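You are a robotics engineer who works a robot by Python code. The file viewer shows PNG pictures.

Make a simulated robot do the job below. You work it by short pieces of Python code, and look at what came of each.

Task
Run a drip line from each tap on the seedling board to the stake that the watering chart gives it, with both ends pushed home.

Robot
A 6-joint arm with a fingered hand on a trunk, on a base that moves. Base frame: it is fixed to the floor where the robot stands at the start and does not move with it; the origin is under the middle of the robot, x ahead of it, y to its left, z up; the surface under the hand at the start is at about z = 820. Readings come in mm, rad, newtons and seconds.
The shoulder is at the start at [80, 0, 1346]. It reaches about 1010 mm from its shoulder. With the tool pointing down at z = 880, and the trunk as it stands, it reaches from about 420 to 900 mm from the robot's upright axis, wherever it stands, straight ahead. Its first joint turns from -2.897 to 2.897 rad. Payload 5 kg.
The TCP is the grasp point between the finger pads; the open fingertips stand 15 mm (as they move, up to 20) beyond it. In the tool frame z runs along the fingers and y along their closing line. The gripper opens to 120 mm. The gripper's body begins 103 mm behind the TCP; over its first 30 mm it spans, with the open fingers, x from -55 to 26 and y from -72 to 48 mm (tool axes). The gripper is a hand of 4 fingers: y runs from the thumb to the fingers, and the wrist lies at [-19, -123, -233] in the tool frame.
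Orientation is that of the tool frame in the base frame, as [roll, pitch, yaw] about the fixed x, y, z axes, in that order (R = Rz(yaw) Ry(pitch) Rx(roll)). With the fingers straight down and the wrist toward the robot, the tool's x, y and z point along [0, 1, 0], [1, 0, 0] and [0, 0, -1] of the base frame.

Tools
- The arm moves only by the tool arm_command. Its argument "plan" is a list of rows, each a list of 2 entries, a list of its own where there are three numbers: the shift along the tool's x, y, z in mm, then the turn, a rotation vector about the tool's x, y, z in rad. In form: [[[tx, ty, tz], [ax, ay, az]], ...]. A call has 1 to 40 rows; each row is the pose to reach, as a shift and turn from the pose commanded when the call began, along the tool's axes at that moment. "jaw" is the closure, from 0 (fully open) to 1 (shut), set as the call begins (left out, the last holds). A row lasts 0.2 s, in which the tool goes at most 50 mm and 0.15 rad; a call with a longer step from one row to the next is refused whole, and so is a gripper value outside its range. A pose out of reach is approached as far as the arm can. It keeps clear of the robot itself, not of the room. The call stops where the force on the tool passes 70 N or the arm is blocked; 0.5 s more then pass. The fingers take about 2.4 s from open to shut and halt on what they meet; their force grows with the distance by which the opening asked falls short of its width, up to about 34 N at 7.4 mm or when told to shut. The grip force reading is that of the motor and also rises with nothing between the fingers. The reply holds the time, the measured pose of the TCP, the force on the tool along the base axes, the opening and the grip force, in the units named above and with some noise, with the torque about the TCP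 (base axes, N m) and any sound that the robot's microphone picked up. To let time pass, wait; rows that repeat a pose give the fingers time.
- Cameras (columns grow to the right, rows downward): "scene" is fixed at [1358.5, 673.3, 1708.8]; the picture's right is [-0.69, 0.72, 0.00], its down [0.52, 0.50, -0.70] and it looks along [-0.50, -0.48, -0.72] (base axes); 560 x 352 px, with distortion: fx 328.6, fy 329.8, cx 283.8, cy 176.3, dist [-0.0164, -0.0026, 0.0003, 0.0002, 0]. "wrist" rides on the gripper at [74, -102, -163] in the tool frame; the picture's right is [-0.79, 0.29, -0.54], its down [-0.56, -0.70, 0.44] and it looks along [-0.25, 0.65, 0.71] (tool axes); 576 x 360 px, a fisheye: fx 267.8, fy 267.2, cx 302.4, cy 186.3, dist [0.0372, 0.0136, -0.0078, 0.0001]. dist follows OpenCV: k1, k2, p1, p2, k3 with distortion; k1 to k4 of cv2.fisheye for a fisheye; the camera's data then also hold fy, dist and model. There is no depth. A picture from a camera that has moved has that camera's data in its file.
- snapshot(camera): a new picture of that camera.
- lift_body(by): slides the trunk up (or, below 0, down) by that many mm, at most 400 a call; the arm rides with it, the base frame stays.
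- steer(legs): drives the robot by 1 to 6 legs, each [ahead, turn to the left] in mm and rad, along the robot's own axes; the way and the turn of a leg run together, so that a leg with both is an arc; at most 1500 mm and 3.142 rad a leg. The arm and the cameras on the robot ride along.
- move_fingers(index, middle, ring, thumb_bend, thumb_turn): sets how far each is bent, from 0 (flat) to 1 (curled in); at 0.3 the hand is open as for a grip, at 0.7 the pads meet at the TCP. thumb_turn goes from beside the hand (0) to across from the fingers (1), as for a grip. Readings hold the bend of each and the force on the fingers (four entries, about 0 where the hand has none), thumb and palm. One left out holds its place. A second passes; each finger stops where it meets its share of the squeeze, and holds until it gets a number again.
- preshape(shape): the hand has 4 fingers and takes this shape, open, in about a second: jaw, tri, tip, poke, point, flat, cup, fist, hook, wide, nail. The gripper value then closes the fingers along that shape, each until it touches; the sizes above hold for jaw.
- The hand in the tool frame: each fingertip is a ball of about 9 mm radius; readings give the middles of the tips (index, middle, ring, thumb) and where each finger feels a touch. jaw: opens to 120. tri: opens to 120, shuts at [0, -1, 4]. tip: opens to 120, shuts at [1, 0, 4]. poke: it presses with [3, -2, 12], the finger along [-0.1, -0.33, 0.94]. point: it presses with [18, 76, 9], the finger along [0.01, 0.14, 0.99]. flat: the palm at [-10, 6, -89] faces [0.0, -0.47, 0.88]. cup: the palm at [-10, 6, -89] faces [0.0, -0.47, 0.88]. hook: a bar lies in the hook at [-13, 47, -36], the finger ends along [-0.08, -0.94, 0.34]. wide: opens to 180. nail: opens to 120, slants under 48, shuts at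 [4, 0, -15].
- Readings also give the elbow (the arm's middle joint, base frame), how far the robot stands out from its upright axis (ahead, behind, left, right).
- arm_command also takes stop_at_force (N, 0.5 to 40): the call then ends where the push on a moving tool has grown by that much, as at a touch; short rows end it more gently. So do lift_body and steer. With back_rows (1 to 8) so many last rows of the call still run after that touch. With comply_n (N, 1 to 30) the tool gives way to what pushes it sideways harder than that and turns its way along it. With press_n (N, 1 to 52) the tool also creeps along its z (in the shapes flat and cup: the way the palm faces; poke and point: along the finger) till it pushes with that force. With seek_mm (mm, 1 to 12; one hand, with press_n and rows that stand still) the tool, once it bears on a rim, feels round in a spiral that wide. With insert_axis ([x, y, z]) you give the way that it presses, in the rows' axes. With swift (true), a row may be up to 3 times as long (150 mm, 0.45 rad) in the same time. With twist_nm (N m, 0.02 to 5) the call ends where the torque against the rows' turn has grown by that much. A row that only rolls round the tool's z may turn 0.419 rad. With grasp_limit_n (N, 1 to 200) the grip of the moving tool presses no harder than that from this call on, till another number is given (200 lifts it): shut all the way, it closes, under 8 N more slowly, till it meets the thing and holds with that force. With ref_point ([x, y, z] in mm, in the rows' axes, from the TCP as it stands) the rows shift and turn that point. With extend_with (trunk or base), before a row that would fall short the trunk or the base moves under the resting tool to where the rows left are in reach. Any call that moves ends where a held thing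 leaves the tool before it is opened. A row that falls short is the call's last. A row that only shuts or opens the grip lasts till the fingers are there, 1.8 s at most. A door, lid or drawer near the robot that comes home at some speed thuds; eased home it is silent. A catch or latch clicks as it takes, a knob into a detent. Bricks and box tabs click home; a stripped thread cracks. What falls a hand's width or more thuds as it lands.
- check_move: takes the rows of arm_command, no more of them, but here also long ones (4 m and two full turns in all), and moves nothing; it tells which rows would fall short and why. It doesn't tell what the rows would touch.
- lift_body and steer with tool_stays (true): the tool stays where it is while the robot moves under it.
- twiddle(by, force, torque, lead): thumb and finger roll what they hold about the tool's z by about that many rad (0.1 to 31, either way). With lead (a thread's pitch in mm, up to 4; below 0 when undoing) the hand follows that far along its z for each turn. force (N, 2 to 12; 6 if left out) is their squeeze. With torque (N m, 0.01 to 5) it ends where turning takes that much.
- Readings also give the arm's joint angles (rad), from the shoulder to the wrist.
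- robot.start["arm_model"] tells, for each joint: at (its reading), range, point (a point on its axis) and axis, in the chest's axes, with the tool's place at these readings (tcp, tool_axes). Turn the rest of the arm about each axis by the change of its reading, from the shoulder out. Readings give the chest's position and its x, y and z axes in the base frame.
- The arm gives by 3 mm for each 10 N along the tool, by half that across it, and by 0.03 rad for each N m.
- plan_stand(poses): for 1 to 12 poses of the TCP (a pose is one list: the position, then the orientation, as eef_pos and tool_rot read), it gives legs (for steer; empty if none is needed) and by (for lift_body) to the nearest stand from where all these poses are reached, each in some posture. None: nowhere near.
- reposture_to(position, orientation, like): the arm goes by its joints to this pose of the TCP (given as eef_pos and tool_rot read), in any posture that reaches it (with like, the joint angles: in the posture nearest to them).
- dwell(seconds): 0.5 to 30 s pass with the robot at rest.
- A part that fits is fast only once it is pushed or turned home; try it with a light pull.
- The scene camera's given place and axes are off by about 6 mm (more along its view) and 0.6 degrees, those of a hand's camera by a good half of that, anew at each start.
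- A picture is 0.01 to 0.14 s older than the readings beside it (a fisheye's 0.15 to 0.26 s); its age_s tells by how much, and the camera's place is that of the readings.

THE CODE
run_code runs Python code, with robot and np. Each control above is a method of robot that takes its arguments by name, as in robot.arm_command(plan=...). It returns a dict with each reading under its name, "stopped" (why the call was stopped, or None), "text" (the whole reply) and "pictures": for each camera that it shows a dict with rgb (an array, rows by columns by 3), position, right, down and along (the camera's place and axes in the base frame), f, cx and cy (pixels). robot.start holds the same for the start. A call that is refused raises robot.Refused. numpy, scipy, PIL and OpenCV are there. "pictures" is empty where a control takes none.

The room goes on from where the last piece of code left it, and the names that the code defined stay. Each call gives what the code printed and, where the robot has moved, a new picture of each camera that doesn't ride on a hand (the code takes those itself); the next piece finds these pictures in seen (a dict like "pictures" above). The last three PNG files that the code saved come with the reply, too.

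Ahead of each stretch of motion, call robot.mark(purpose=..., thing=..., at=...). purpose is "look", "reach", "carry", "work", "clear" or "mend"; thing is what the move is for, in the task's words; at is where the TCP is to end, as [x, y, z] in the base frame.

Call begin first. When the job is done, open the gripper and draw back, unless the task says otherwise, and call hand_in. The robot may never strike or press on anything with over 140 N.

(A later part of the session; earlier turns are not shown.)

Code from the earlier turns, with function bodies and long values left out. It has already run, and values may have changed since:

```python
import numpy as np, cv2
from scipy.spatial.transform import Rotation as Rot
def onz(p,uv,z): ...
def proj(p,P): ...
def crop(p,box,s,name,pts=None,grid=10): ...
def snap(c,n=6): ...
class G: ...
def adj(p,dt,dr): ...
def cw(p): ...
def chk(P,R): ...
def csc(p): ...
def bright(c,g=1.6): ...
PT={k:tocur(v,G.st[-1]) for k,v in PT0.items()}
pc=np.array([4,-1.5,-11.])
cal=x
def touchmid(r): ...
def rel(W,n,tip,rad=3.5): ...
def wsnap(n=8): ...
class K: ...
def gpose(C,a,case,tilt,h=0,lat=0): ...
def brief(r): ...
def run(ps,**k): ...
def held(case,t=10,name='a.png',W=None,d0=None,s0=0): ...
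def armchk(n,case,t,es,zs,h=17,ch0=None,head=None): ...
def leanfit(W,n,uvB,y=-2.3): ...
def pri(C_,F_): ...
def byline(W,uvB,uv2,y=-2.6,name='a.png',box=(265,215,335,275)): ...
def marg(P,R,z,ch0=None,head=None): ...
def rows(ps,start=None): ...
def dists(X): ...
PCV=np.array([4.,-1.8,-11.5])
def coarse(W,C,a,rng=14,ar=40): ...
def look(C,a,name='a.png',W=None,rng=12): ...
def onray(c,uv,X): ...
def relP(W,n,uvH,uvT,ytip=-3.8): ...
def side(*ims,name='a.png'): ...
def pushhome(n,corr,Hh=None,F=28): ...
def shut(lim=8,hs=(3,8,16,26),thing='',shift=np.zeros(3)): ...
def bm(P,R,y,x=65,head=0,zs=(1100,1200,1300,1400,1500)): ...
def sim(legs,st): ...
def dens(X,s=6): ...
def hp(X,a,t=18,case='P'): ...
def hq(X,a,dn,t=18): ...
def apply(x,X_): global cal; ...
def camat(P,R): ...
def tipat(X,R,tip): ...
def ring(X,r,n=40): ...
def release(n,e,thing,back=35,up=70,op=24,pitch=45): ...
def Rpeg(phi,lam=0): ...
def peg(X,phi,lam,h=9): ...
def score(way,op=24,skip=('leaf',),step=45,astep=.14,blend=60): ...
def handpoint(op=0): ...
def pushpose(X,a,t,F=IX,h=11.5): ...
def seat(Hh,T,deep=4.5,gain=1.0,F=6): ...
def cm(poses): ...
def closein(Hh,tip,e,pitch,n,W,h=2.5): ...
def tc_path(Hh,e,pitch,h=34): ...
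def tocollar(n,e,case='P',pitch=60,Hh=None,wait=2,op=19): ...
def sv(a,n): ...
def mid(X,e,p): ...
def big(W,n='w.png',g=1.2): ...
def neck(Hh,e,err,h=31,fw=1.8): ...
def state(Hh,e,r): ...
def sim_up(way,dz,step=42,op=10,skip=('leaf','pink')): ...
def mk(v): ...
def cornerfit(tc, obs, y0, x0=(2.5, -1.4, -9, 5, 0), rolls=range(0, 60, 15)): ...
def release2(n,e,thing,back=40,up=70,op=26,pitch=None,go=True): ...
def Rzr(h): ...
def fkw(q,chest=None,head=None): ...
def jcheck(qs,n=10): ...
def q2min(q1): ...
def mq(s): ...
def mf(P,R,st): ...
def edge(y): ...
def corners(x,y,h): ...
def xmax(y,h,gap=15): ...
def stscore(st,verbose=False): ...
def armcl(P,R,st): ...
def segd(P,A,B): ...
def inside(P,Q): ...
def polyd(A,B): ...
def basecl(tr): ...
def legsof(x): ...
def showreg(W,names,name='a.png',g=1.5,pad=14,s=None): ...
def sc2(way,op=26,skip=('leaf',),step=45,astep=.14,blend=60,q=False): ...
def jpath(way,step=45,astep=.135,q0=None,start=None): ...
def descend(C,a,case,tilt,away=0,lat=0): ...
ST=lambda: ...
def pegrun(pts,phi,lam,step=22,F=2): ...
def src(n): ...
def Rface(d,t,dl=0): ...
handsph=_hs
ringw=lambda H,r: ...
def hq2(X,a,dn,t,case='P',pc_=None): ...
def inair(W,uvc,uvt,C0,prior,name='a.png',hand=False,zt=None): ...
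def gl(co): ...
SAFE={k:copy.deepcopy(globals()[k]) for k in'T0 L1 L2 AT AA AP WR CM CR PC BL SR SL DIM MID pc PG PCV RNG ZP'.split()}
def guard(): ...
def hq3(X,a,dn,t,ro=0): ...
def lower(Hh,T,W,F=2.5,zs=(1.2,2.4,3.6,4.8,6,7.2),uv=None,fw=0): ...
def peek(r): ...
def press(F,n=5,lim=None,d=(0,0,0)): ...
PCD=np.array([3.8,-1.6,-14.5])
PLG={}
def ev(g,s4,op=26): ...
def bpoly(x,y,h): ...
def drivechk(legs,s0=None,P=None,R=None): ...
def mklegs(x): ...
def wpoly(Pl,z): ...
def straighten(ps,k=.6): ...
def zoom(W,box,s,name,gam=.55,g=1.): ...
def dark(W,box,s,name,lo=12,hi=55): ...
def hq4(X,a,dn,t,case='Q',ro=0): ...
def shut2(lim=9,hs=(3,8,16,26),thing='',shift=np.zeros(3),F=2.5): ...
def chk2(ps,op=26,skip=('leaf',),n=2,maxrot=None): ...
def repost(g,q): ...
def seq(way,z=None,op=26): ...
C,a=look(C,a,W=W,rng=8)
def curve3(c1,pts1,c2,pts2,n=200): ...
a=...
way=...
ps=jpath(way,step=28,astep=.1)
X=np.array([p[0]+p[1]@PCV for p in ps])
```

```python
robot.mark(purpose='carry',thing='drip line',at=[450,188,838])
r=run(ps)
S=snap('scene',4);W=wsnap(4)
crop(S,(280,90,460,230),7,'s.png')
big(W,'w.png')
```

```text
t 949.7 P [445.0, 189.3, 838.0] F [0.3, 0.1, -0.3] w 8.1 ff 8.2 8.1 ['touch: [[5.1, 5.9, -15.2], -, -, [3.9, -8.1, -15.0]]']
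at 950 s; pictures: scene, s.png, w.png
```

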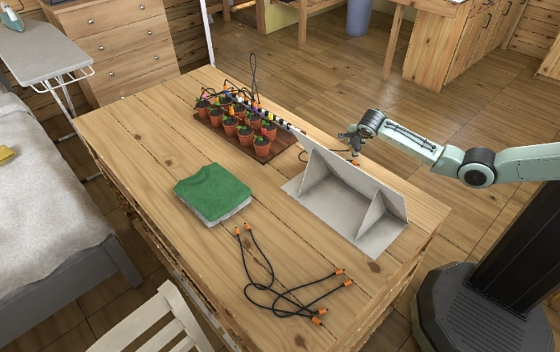

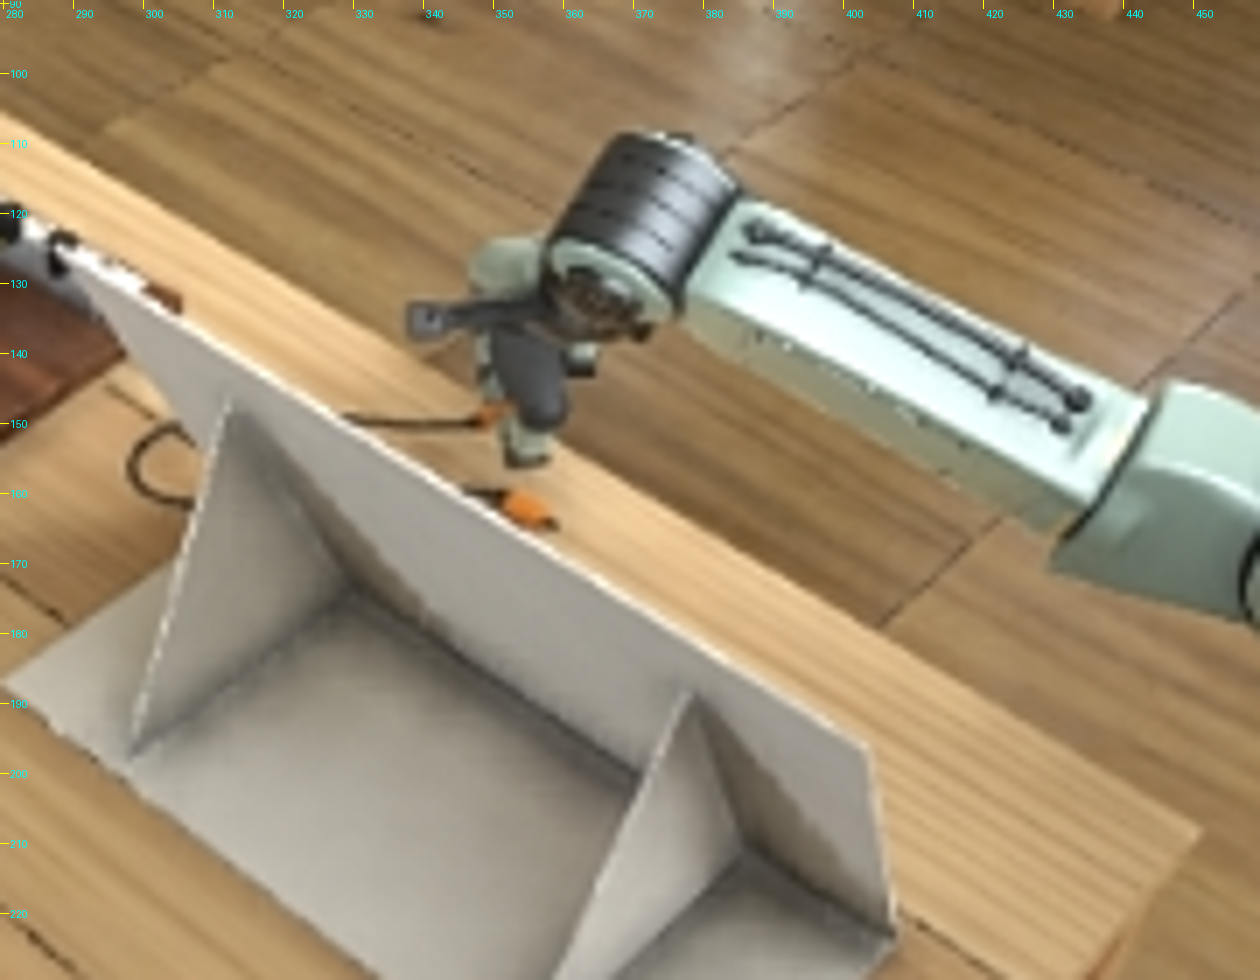

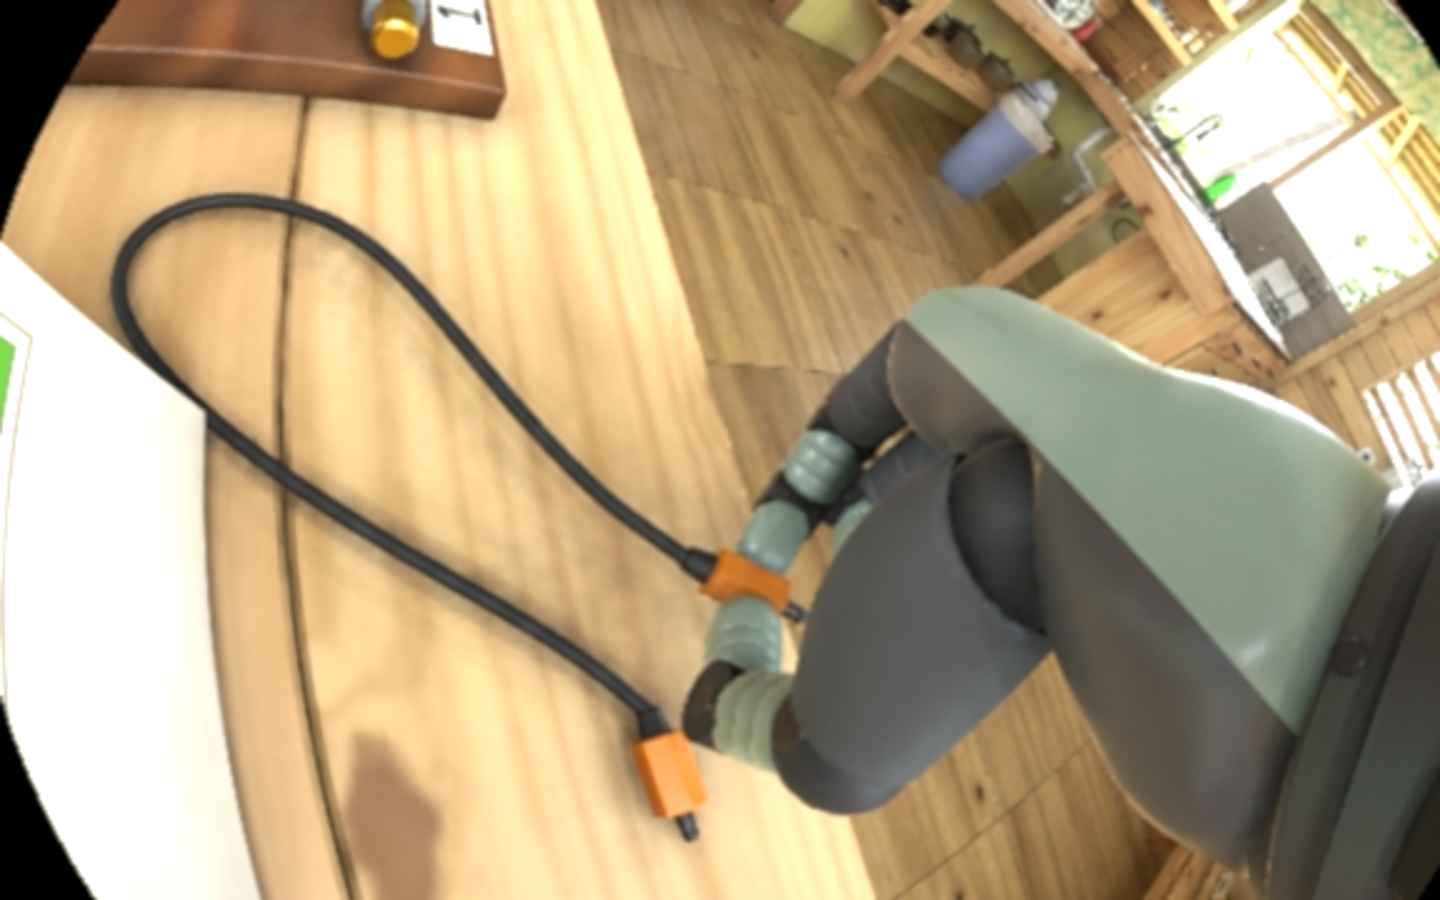

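```python
g=lambda z,p: hq4((449,188,z),135,p,0)
ps=[g(843,-2),g(837,-1),g(833,0),g(830,0),g(827,0),g(824,0)]
robot.mark(purpose='carry',thing='drip line',at=[445,189,815])
r=run(ps,stop_at_force=2.5)
print(G.P+G.R@PCD)
S=snap('scene',10);W=wsnap(3)
crop(S,(225,210,365,335),9,'s.png')
big(W,'w.png')
```

```text
t 951.5 P [444.4, 189.0, 822.2] F [-0.5, -0.4, 0.7] w 8.0 ff 8.6 9.2 ['touch: [[5.8, 5.6, -15.0], -, -, [4.1, -8.2, -15.9]]'] stopped in row 5: the force on the tool changed by as much as was aske
[448.15 187.37 836.71]
at 951 s; pictures: scene, s.png, w.png
```

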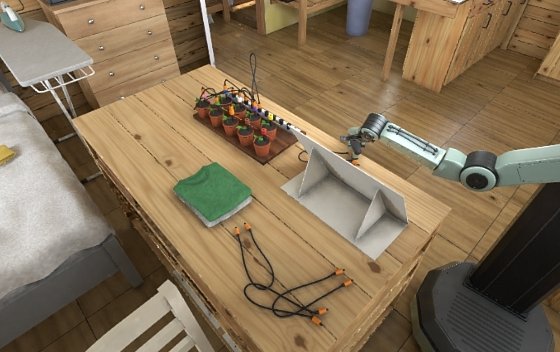

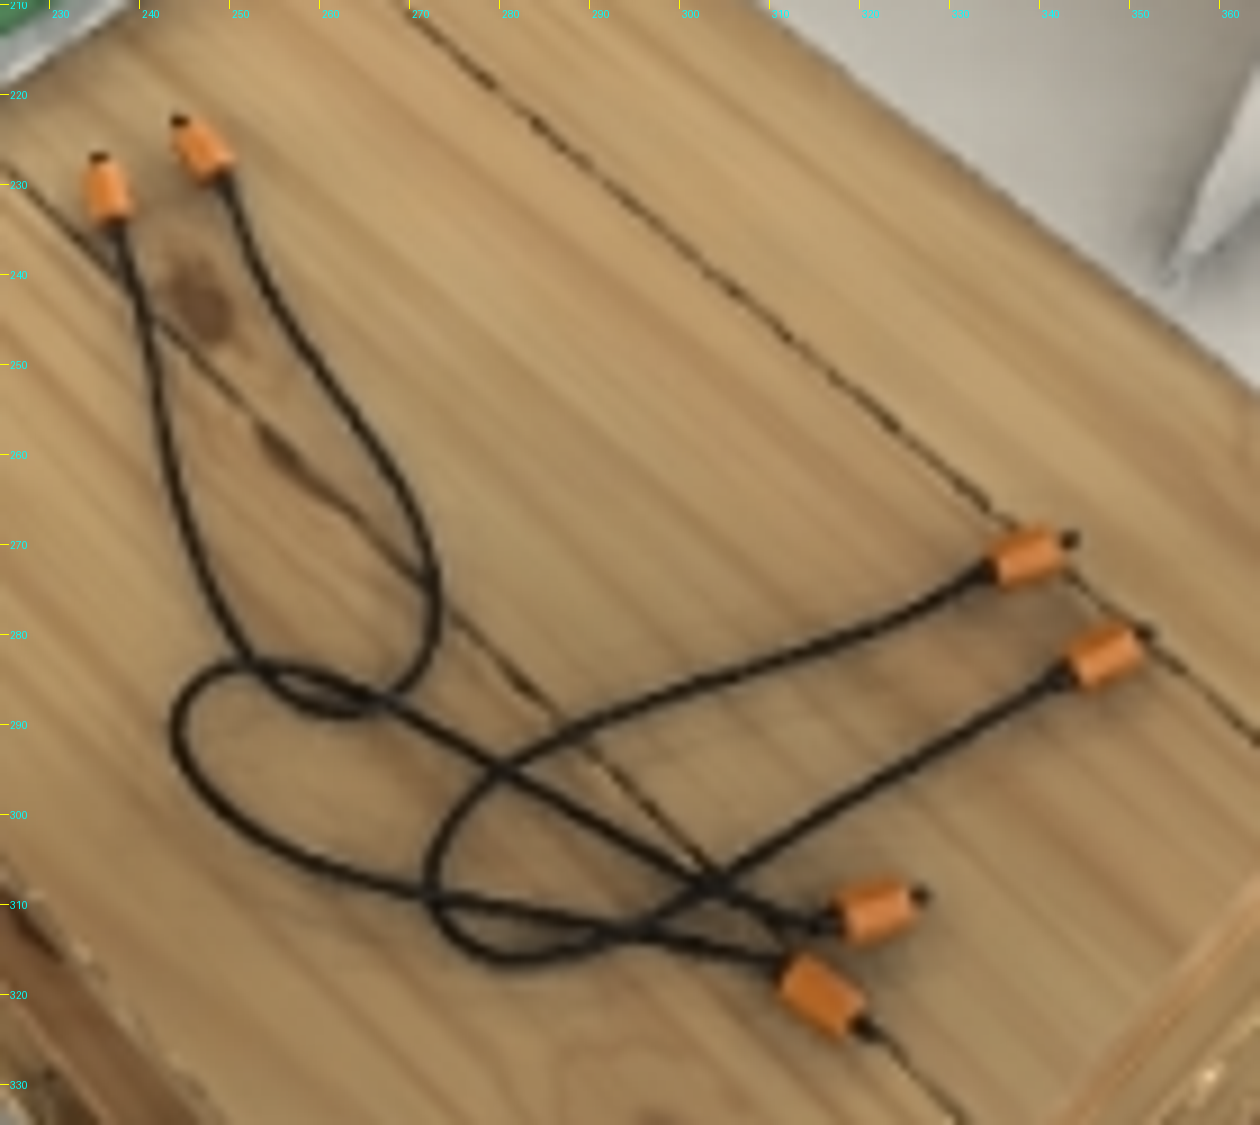

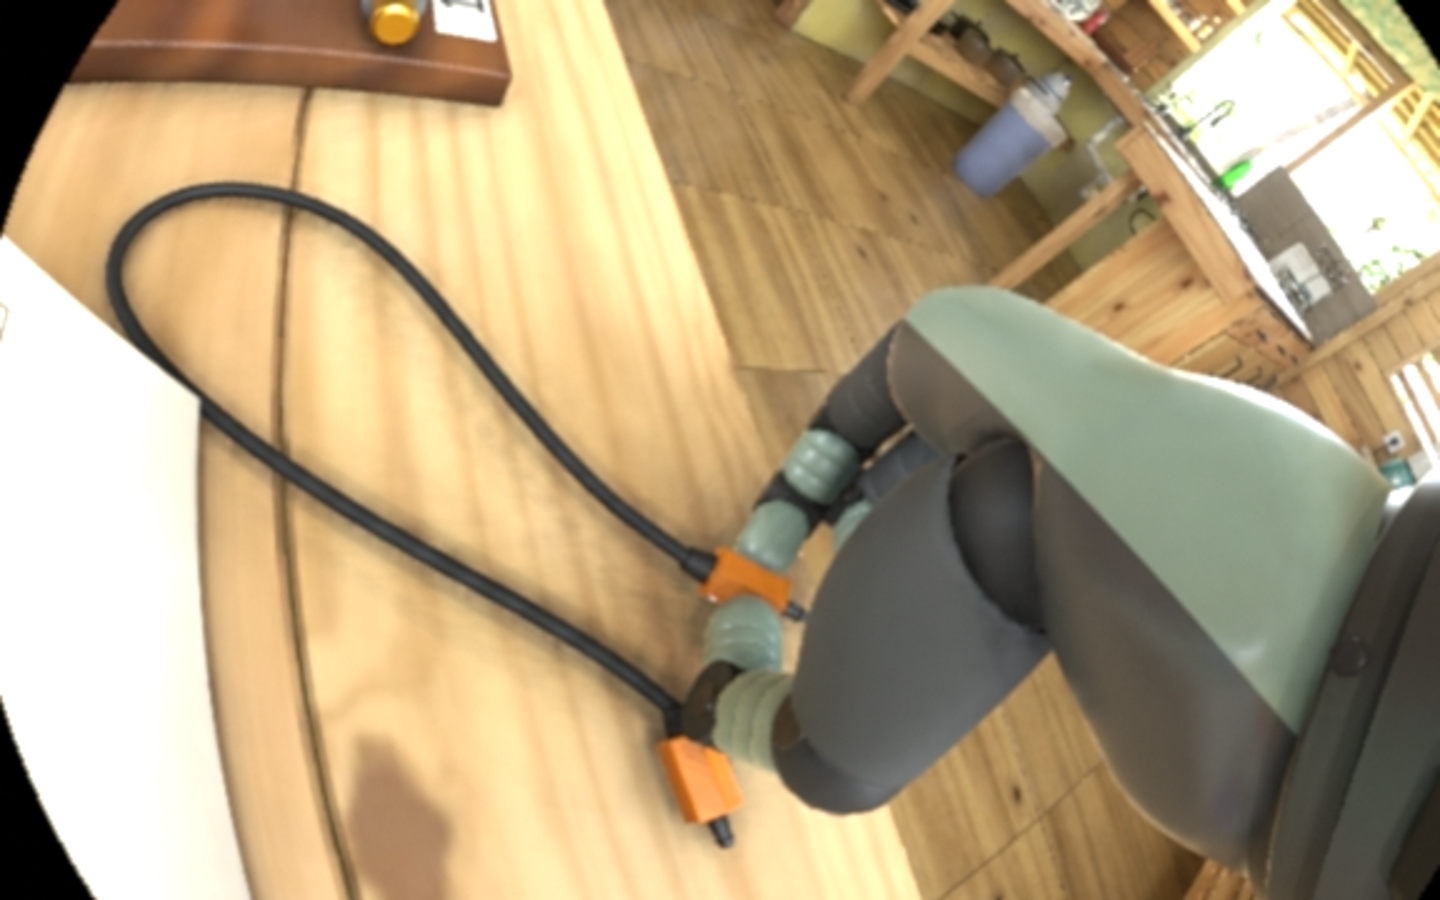

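```python
H=handsph(8);X=H[:,:3]@G.R.T+G.P;lo=X[:,2]-H[:,3];i=np.argsort(lo)[:5]
for k in i: print(H[k].round(1),X[k].round(1),lo[k].round(1))
print(G.r['text'])
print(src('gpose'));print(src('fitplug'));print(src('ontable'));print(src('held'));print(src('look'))
crop(bright(W,1.0),(230,190,350,350),6,'w.png')
```

```text
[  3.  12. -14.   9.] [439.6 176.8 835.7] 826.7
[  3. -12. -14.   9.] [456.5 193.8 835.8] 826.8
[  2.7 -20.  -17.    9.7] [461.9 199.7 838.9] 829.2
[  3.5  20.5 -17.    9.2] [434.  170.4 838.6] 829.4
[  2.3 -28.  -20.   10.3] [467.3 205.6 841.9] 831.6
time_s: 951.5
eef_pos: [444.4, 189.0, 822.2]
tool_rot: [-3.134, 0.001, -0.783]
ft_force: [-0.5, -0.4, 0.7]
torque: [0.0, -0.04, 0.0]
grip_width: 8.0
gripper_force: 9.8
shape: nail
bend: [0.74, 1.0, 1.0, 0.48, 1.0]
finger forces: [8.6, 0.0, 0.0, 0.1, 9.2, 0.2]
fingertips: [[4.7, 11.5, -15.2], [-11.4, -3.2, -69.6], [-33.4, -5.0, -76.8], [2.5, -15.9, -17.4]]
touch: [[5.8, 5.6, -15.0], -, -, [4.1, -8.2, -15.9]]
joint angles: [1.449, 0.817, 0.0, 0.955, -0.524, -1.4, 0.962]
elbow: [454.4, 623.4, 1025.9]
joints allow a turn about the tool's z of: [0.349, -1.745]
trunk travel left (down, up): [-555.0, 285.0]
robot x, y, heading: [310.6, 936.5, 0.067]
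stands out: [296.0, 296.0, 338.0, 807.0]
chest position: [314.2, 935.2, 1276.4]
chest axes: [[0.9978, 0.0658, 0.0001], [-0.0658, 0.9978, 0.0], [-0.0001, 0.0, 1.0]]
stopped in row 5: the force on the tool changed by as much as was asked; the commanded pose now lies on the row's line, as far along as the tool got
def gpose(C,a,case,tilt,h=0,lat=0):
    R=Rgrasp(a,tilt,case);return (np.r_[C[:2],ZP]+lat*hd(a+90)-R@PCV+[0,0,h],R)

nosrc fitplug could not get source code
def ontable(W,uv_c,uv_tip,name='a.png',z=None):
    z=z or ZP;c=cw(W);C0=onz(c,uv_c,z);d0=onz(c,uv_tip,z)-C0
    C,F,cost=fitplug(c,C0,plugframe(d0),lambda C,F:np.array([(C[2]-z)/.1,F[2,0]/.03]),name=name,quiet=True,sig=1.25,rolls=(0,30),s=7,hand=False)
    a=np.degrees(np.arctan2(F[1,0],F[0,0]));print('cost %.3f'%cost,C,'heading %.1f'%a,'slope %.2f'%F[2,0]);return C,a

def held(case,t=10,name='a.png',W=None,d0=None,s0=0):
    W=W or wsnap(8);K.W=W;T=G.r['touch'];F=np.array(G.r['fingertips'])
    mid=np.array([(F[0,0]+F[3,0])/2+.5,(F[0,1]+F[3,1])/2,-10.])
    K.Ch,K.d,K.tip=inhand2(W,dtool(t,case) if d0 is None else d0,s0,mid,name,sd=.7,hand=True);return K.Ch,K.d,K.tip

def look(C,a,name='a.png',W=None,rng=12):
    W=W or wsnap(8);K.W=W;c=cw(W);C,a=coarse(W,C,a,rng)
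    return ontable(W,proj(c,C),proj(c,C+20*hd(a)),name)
at 951 s; pictures: w.png
```

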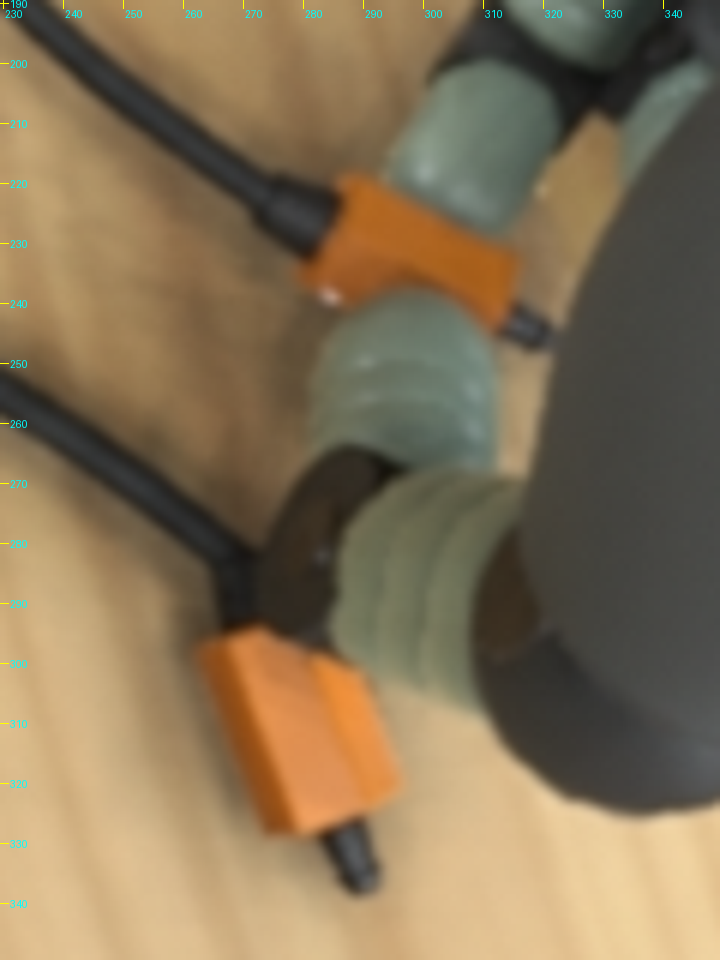

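```python
X0=G.cP+G.cR@PCV;print(X0)
w=[hq4((X0[0]-4,X0[1]+3,838),135,0,0),hq4((420,208,839),137,0,0),hq4((396,225,838),140,0,0),hq4((387,231,835),140,0,0)]
print(seq(w))
robot.mark(purpose='carry',thing='drip line',at=[384,232,823])
r=run(w)
S=snap('scene',4);W=wsnap(4)
big(W,'w.png')
```

```text
[448.45 187.38 833.71]
[(0.5, -1.4, 0.9, 78), (0.46, -1.4, 0.8, 101), (0.41, -1.5, 0.7, 124), (0.4, -1.5, 0.7, 131)]
t 952.6 P [382.4, 231.7, 821.5] F [-0.4, -0.5, 0.4] w 8.0 ff 8.3 8.4 ['touch: [[4.6, 5.0, -14.9], -, -, [3.5, -8.0, -16.2]]']
at 953 s; pictures: scene, w.png
```

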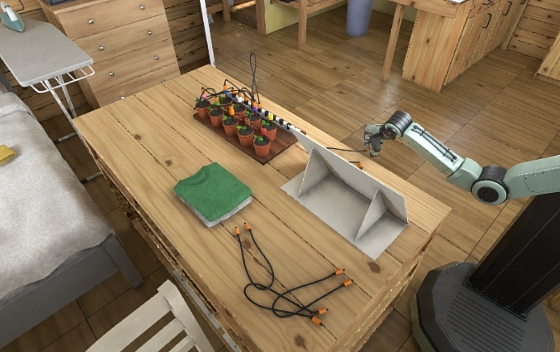

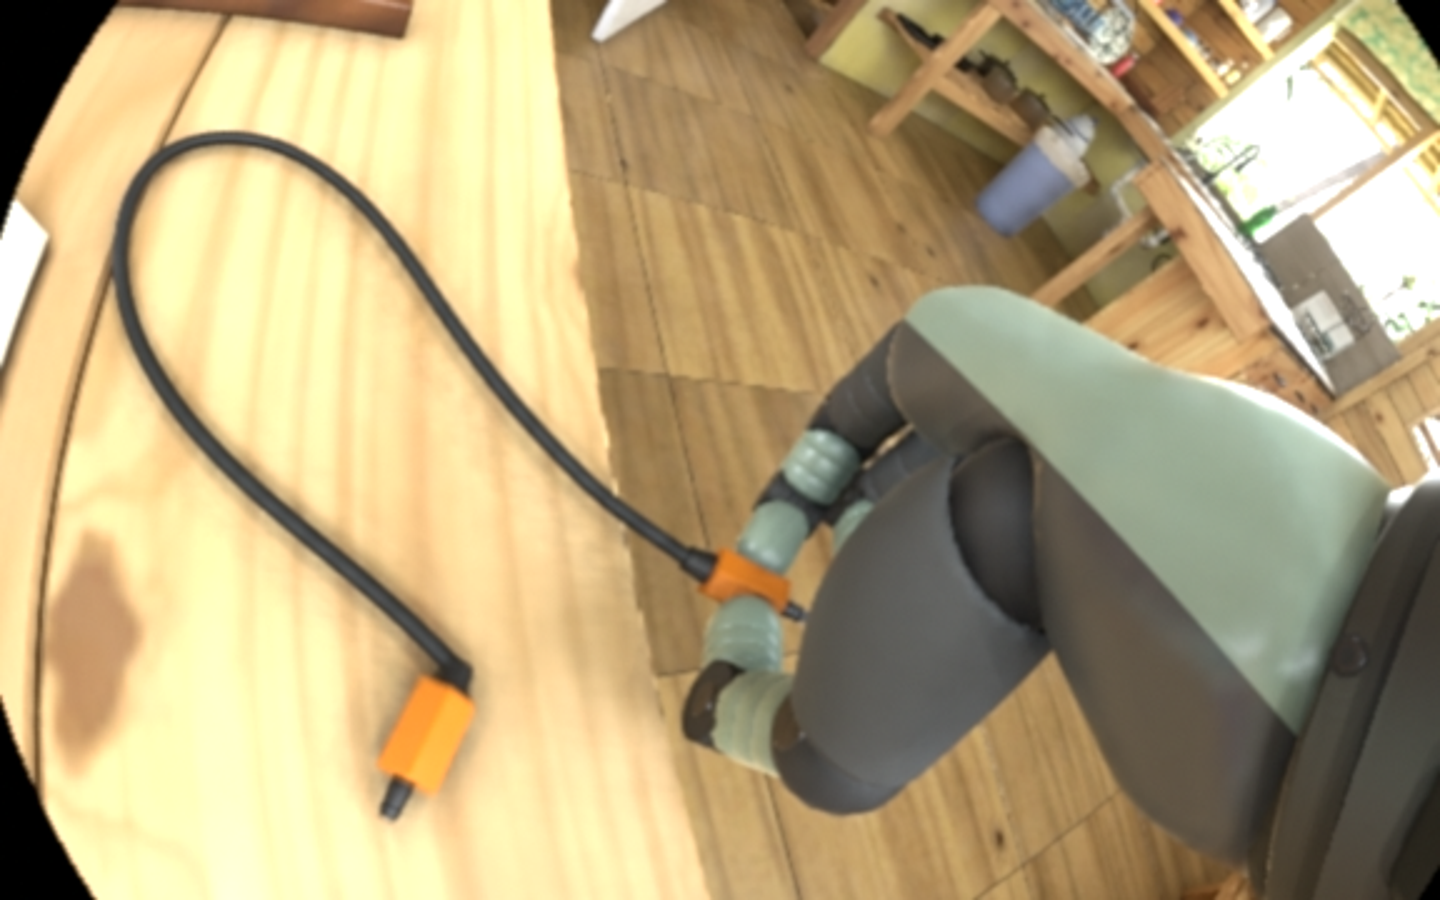

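```python
c=cw(W)
for uv in ((565,160),(600,370),(650,640),(700,870)): e_=onz(c,np.array(uv)/2.5-.3,820.5);print(e_.round(1),round(edge(e_[1]),1))
print(G.P+G.R@PCD, onz(c,np.array((428,735))/2.5-.3,827.5))
cs=csc(S)
def scp(c_,t_):
    a=onz(cs,c_,828);b=onz(cs,t_,828);return a,np.degrees(np.arctan2(*(b-a)[[1,0]]))%360
for n,(c_,t_) in dict(H2=((346.9,282.1),(351.6,279.6)),H1=((338.2,270.8),(343.2,269.0)),I1=((321.6,310.3),(326.6,308.6)),I2=((315.3,319.7),(320.5,323.3)),F2=((246.6,225.8),(244,222.5)),F1=((236.1,230.2),(235,226.5))).items():
    PLG[n]=scp(c_,t_);print(n,PLG[n][0].round(1),round(PLG[n][1]))
C,a=PLG['H2']
way=[(G.cP+[0,0,25],G.cR),hq4((400,280,960),142,0,0),hq4((560,500,1110),150,0,0),hq4((790,545,1080),156,0,0),hq4((C[0]-8,C[1]+5,930),a,0,0),gpose(C,a,'Q',0,36)]
print(seq(way));ps=jpath(way,step=45);o=chk2(ps,maxrot=1.5)
```

```text
[404.8  39.4 820.5] 401.5
[409.3 146.3 820.5] 406.9
[415.2 234.6 820.5] 411.4
[420.4 297.5 820.5] 414.6
[387.37 228.95 836.32] [479.2 249.  827.5]
Traceback (most recent call last):
  File "code565", line 5, in <module>
    cs=csc(S)
  File "code43", line 9, in csc
    c=cs(p);s=G.st[-1];R=_rv(np.array([0,0,1.]),s[2]/1e3);c['position']=tocur(c['position'],s)
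TypeError: 'dict' object is not callable
at 953 s; pictures: none, as the robot has not moved
```

```python
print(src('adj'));print(cal)
def cs(p): return adj(p,cal[0:3],cal[3:6]/1e3)
SAFE['cs']=cs
cS=csc(S)
for n in ('yellow','red','brown','t1','t2'): print(n,np.round(PT[n],1),np.round(proj(cS,PT[n]),1))
print(G.st[-1])
crop(S,(240,95,310,160),14,'s.png',pts=[proj(cS,PT[n]) for n in ('yellow','red','brown','t1','t2','t3','t4')])
```

```text
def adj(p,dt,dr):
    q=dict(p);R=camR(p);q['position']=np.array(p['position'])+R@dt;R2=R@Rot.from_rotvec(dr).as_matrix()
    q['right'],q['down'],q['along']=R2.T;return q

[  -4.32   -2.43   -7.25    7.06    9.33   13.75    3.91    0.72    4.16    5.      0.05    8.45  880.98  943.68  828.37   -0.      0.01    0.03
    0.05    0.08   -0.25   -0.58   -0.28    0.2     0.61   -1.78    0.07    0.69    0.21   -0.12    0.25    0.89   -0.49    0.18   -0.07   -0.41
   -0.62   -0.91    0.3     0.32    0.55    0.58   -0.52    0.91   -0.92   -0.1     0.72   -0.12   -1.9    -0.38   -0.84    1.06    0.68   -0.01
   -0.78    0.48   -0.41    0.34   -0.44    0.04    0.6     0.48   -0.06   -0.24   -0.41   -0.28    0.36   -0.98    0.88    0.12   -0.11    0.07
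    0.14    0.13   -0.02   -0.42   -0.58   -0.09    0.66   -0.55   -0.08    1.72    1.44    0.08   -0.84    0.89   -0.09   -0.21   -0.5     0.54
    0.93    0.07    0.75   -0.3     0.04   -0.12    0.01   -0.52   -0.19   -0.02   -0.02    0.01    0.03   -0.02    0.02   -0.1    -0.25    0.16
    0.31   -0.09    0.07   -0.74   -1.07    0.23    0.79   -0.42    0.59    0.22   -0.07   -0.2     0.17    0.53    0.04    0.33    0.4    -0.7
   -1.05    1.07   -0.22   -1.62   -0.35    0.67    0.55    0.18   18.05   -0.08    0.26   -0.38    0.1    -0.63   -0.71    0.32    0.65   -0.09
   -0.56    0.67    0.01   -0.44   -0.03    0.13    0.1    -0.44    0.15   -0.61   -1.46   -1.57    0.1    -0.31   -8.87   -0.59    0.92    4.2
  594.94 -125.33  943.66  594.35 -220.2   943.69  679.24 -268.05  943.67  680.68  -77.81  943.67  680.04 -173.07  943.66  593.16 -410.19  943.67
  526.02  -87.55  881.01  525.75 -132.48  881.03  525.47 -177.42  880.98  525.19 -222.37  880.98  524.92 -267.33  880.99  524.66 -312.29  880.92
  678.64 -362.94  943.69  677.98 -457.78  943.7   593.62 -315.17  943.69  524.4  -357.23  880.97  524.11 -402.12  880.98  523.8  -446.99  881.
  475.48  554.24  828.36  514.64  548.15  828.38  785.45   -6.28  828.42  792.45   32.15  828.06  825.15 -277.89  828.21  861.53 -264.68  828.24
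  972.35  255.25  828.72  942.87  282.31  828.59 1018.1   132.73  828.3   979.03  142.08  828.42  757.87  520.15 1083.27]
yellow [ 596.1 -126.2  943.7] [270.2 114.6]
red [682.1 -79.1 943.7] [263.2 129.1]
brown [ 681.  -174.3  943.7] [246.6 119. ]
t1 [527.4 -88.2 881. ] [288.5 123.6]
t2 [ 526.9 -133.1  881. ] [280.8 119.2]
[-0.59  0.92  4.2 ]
at 953 s; pictures: s.png
```

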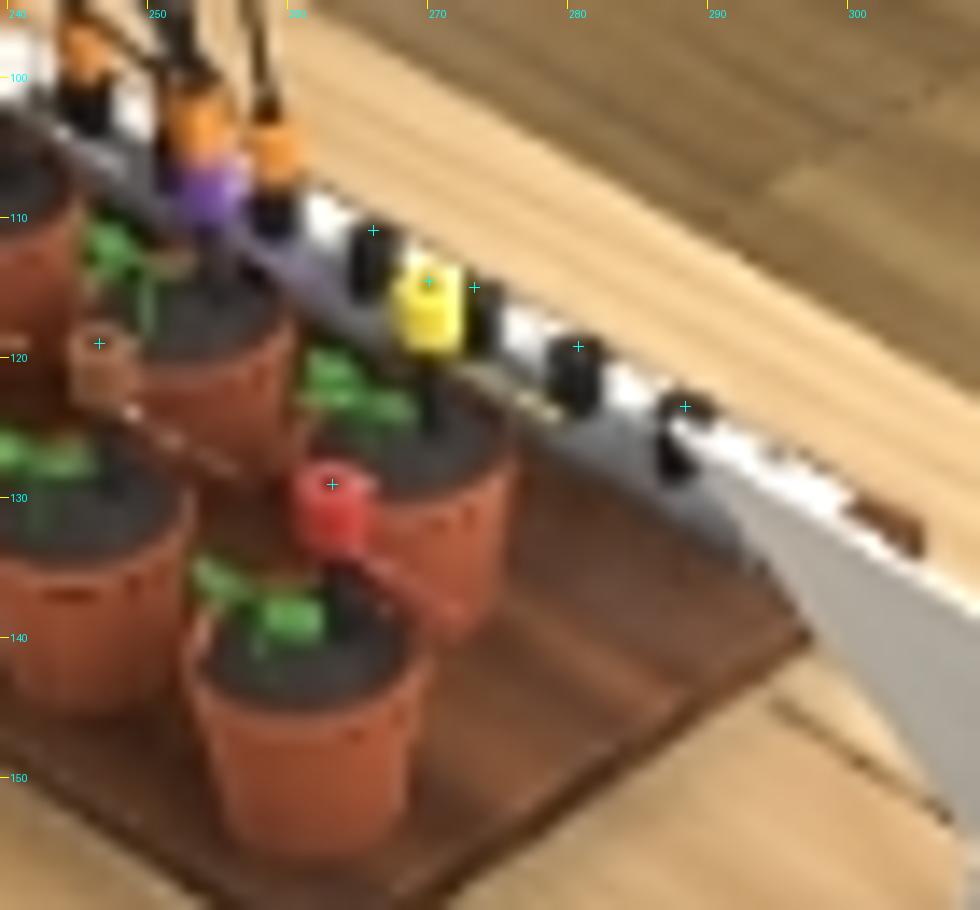

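```python
def scp(c_,t_):
    a=onz(cS,c_,828);b=onz(cS,t_,828);return a,np.degrees(np.arctan2(*(b-a)[[1,0]]))%360
for n,(c_,t_) in dict(H2=((347.2,282.4),(351.9,280.0)),H1=((338.6,271.2),(343.6,269.4)),I1=((322,310.7),(326.9,309)),I2=((315.7,320.1),(320.9,323.7)),F2=((247,226.2),(244.4,222.9)),F1=((236.5,230.6),(235.4,226.9))).items():
    PLG[n]=scp(c_,t_);print(n,PLG[n][0].round(1),round(PLG[n][1]))
C,a=PLG['H2']
way=[(G.cP+[0,0,25],G.cR),hq4((400,280,960),142,0,0),hq4((560,500,1110),150,0,0),hq4((790,545,1080),156,0,0),hq4((C[0]-8,C[1]+5,930),a,0,0),gpose(C,a,'Q',0,36)]
print(seq(way));ps=jpath(way,step=45);o=chk2(ps,maxrot=1.5)
```

```text
H2 [920.  497.9 828. ] 160
H1 [908.2 458.7 828. ] 153
I1 [1033.5  495.2  828. ] 151
I2 [1064.5  498.5  828. ] 97
F2 [981.8 140.6 828. ] 259
F1 [1017.   128.3  828. ] 242
[(0.4, -1.5, 0.7, 143), (0.2, -1.8, 0.6, 184), (-0.42, -2.4, 0.2, 152), (-0.3, -2.3, 0.6, 11), (0.11, -1.9, 1.1, 85), (0.25, -1.8, 1.2, 88)]
turn 0.55 net 0.34 way 968 q7 0.18..1.21
rows 24 marg -0.42 maxdq 0.14 [(4.5, 'chart', 'hand', 15), (47.1, 'table', 'hand', 0)] row 6, 7, 8, 9, 10, 11, 12, 13, 14, 15, 16, 17, 18, 19, 20, 21 (row 6:
at 953 s; pictures: scene
```

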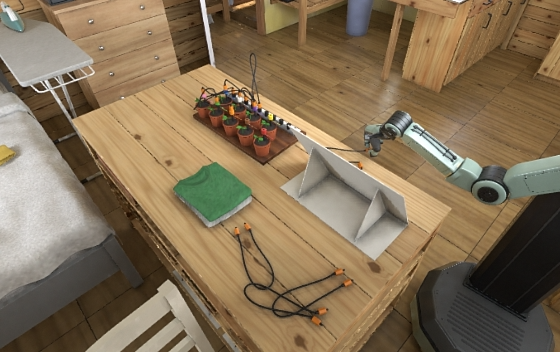

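```python
res=[]
import itertools
for (x,y,z) in [(450,330,1000),(560,400,1120),(650,400,1160),(760,420,1160),(850,450,1100),(890,480,1000),(560,600,980),(700,630,980),(830,600,960)]:
    best=[]
    for h,p in itertools.product((150,170,190,210,230),(0,-15,-30,-45,-60)):
        m,cl=ev(hq4((x,y,z),h,p,0),ST())
        if m>=.15 and cl>=45: best.append((Rot.from_matrix(hq4((x,y,z),h,p,0)[1].T@hq4((x,y,z),150,0,0)[1]).magnitude().round(2),h,p,m,int(cl)))
    print((x,y,z),sorted(best)[:3])
```

```text
Traceback (most recent call last):
  File "code569", line 8, in <module>
    if m>=.15 and cl>=45: best.append((Rot.from_matrix(hq4((x,y,z),h,p,0)[1].T@hq4((x,y,z),150,0,0)[1]).magnitude().round(2),h,p,m,int(cl)))
                                       ^^^^^^^^^^^^^^^^^^^^^^^^^^^^^^^^^^^^^^^^^^^^^^^^^^^^^^^^^^^^^^^^^^^^^^^^^^^^^^^^^^
AttributeError: 'float' object has no attribute 'round'
at 953 s; pictures: none, as the robot has not moved
```

```python
for (x,y,z) in [(450,330,1000),(560,400,1120),(650,400,1160),(760,420,1160),(850,450,1100),(890,480,1000),(560,600,980),(700,630,980),(830,600,960)]:
    best=[]
    for h_,p_ in itertools.product((150,170,190,210,230),(0,-15,-30,-45,-60)):
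        m_,cl_=ev(hq4((x,y,z),h_,p_,0),ST())
        if m_>=.15 and cl_>=45: best.append((round(Rot.from_matrix(hq4((x,y,z),h_,p_,0)[1].T@hq4((x,y,z),150,0,0)[1]).magnitude(),2),h_,p_,m_,int(cl_)))
    print((x,y,z),sorted(best)[:3])
```

```text
(450, 330, 1000) [(0.63, 170, -30, 0.15, 104), (0.74, 190, -15, 0.15, 183), (0.86, 170, -45, 0.21, 66)]
(560, 400, 1120) [(1.24, 190, -60, 0.2, 45), (1.45, 210, -60, 0.28, 102), (1.69, 230, -60, 0.25, 117)]
(650, 400, 1160) [(1.24, 190, -60, 0.15, 88), (1.45, 210, -60, 0.26, 87), (1.69, 230, -60, 0.28, 84)]
(760, 420, 1160) [(1.45, 210, -60, 0.26, 69), (1.57, 230, -45, 0.15, 69), (1.69, 230, -60, 0.34, 68)]
(850, 450, 1100) [(1.29, 210, -45, 0.2, 74), (1.45, 210, -60, 0.3, 75), (1.48, 230, -30, 0.16, 62)]
(890, 480, 1000) [(0.7, 190, 0, 0.16, 79), (1.05, 210, 0, 0.23, 69), (1.08, 210, -15, 0.22, 99)]
(560, 600, 980) []
(700, 630, 980) [(1.57, 230, -45, 0.16, 64), (1.69, 230, -60, 0.26, 75)]
(830, 600, 960) [(1.45, 210, -60, 0.17, 121), (1.48, 230, -30, 0.19, 102), (1.57, 230, -45, 0.29, 116)]
at 953 s; pictures: none, as the robot has not moved
```

```python
C,a=PLG['H2']
def overchart(end,mid=None):
    return [hq4((465,340,1020),182,-40,0),hq4((590,400,1135),205,-60,0),hq4((760,430,1165),210,-60,0),hq4((860,460,1095),208,-42,0)]
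way=[(G.cP+[0,0,22],G.cR),hq4((400,265,905),150,-8,0)]+overchart(0)+[hq4((900,488,980),186,-8,0),gpose(C,a,'Q',0,36)]
print(seq(way));ps=jpath(way,step=45);o=chk2(ps,maxrot=3.2)
```

```text
[(0.4, -1.5, 0.7, 141), (0.34, -1.7, 0.4, 141), (0.21, -1.8, -0.3, 94), (0.25, -1.8, -0.8, 76), (0.25, -1.8, -0.6, 74), (0.17, -1.8, -0.2, 83), (0.15, -1.9, 0.5, 95), (0.25, -1.8, 1.2, 88)]
turn 3.18 net 0.34 way 977 q7 -0.80..1.21
rows 31 marg 0.15 maxdq 0.19 [(47.2, 'table', 'hand', 0), (65.6, 'chart', 'hand', 18)] ok
at 953 s; pictures: scene
```

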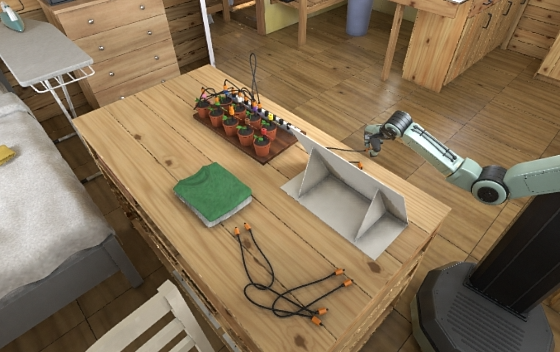

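```python
robot.mark(purpose='clear',thing='drip line',at=(G.cP+[0,0,25]).round().tolist())
P=G.cP.copy();R=G.cR
r=run([(P+[0,0,z],R) for z in (-2,-3,-2,4,14,25)],jaw=1-28/120)
W=wsnap(6);big(W,'w.png')
```

```text
t 954.8 P [383.8, 231.1, 846.7] F [0.2, -0.5, -0.6] w 28.5 ff 0.1 0.0 []
at 955 s; pictures: scene, w.png
```

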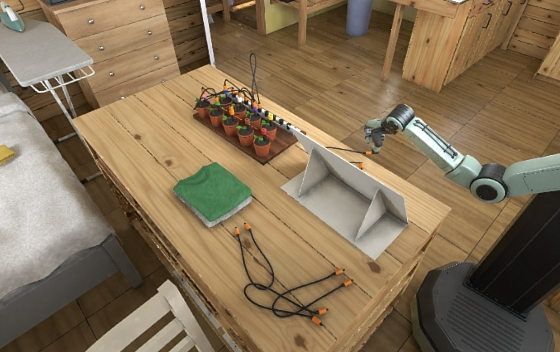

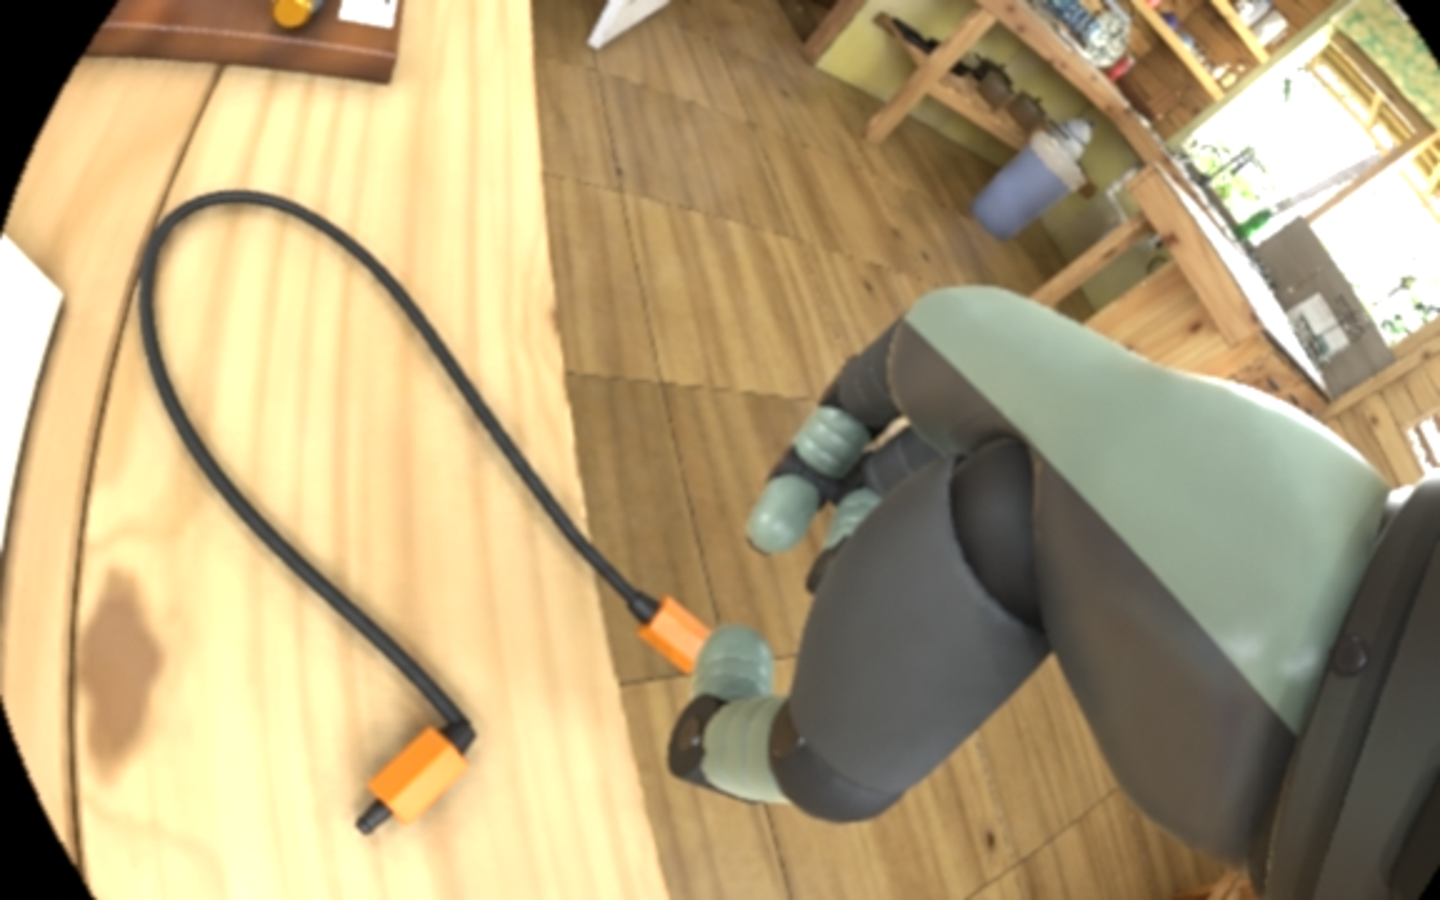

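```python
C,a=PLG['H2']
way=[hq4((400,265,910),150,-8,0)]+overchart(0)+[hq4((900,488,980),186,-8,0),gpose(C,a,'Q',0,36)]
ps=jpath(way,step=47,astep=.14);o=chk2(ps,maxrot=3.3)
assert o
robot.mark(purpose='reach',thing='drip line',at=ps[-1][0].round().tolist())
r=run(ps,jaw=1-26/120)
C,a=look(C,a);W=K.W;big(W,'w.png')
```

```text
turn 3.18 net 0.34 way 953 q7 -0.80..1.21
rows 29 marg 0.15 maxdq 0.20 [(54.1, 'table', 'hand', 28), (67.4, 'chart', 'hand', 17)] ok
t 961.1 P [917.2, 496.8, 847.2] F [-0.2, 0.5, 0.1] w 27.2 ff 0.0 0.0 [] 
cost 0.053 [918.87 499.11 827.31] heading 161.4 slope -0.00
at 961 s; pictures: scene, a.png, w.png
```

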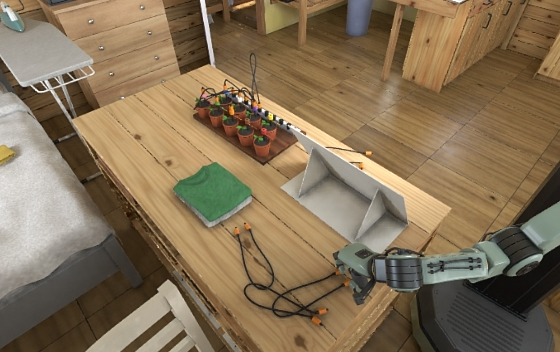

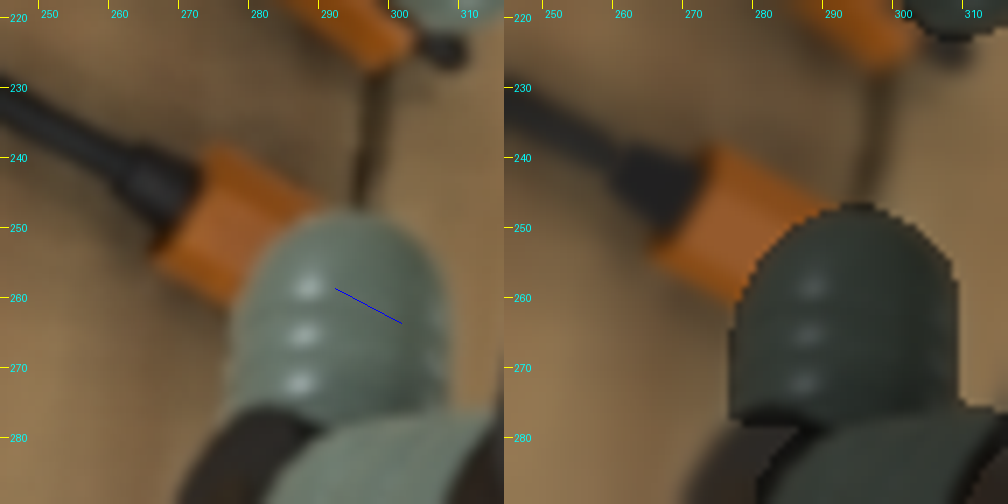

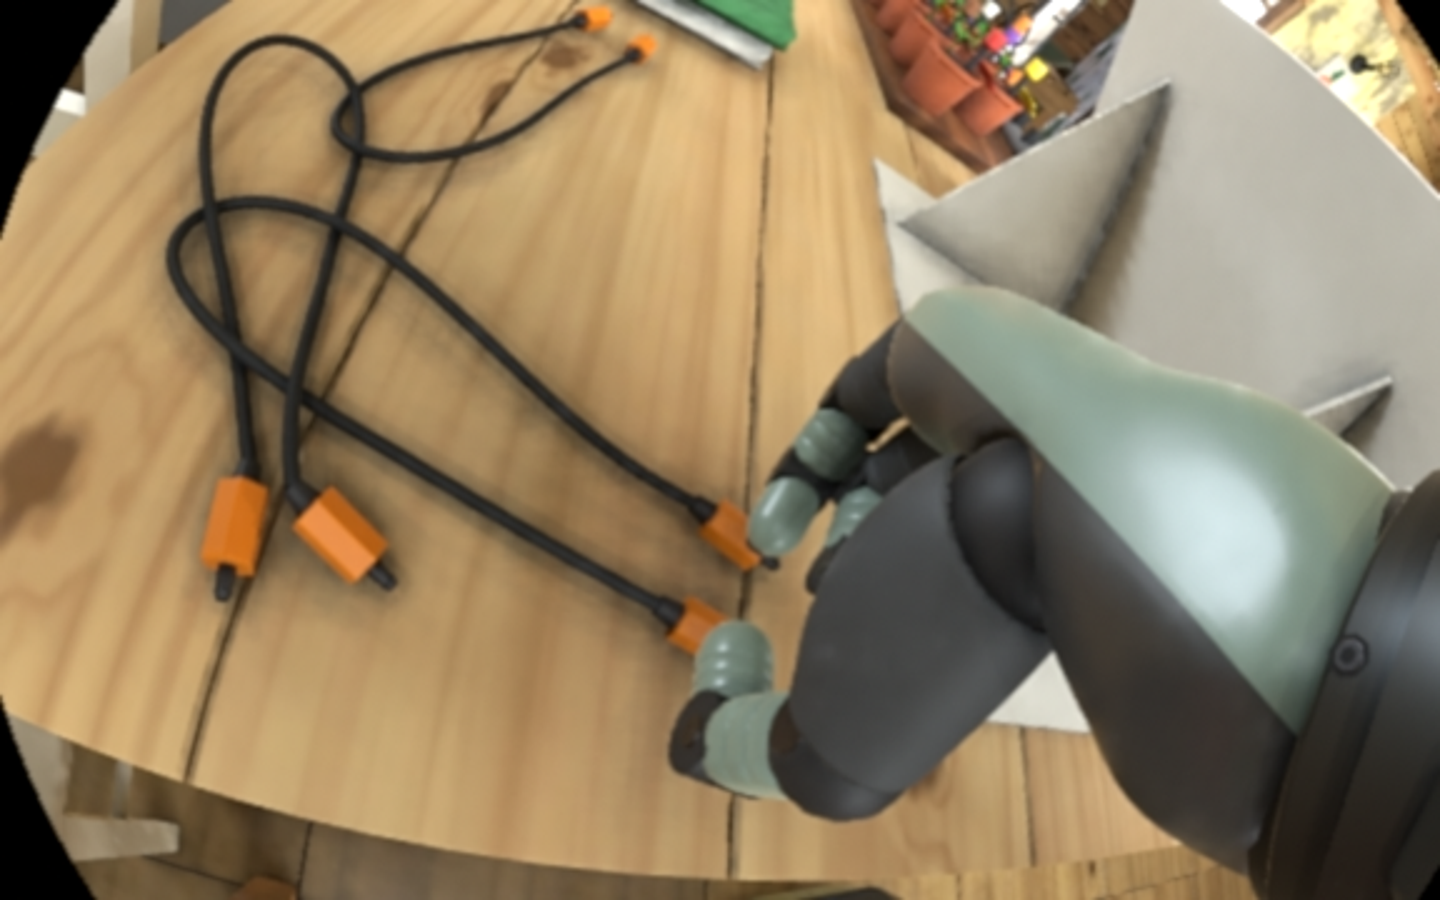

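```python
W=wsnap(16)
zoom(W,(55,60,165,180),9,'w.png')
zoom(W,(110,15,180,80),12,'a.png')
c=cw(W)
for n,uv in dict(H2xI1=(296,388),H2xI2=(238,350),H1xI2=(211,210),H1xI1=(338,222),Hapex=(172,260),I1base=(295,490),Iapex=(280,38),F2xI=(358,152),F1xI=(356,92),Fapex=(335,125)).items(): print(n,onz(c,np.array(uv)/2.5-.3,825).round())
```

```text
H2xI1 [1059.  454.  825.]
H2xI2 [1081.  448.  825.]
H1xI2 [1117.  397.  825.]
H1xI1 [1073.  383.  825.]
Hapex [1118.  423.  825.]
I1base [1048.  486.  825.]
Iapex [1150.  283.  825.]
F2xI [1082.  343.  825.]
F1xI [1100.  304.  825.]
Fapex [1097.  331.  825.]
at 961 s; pictures: w.png, a.png
```

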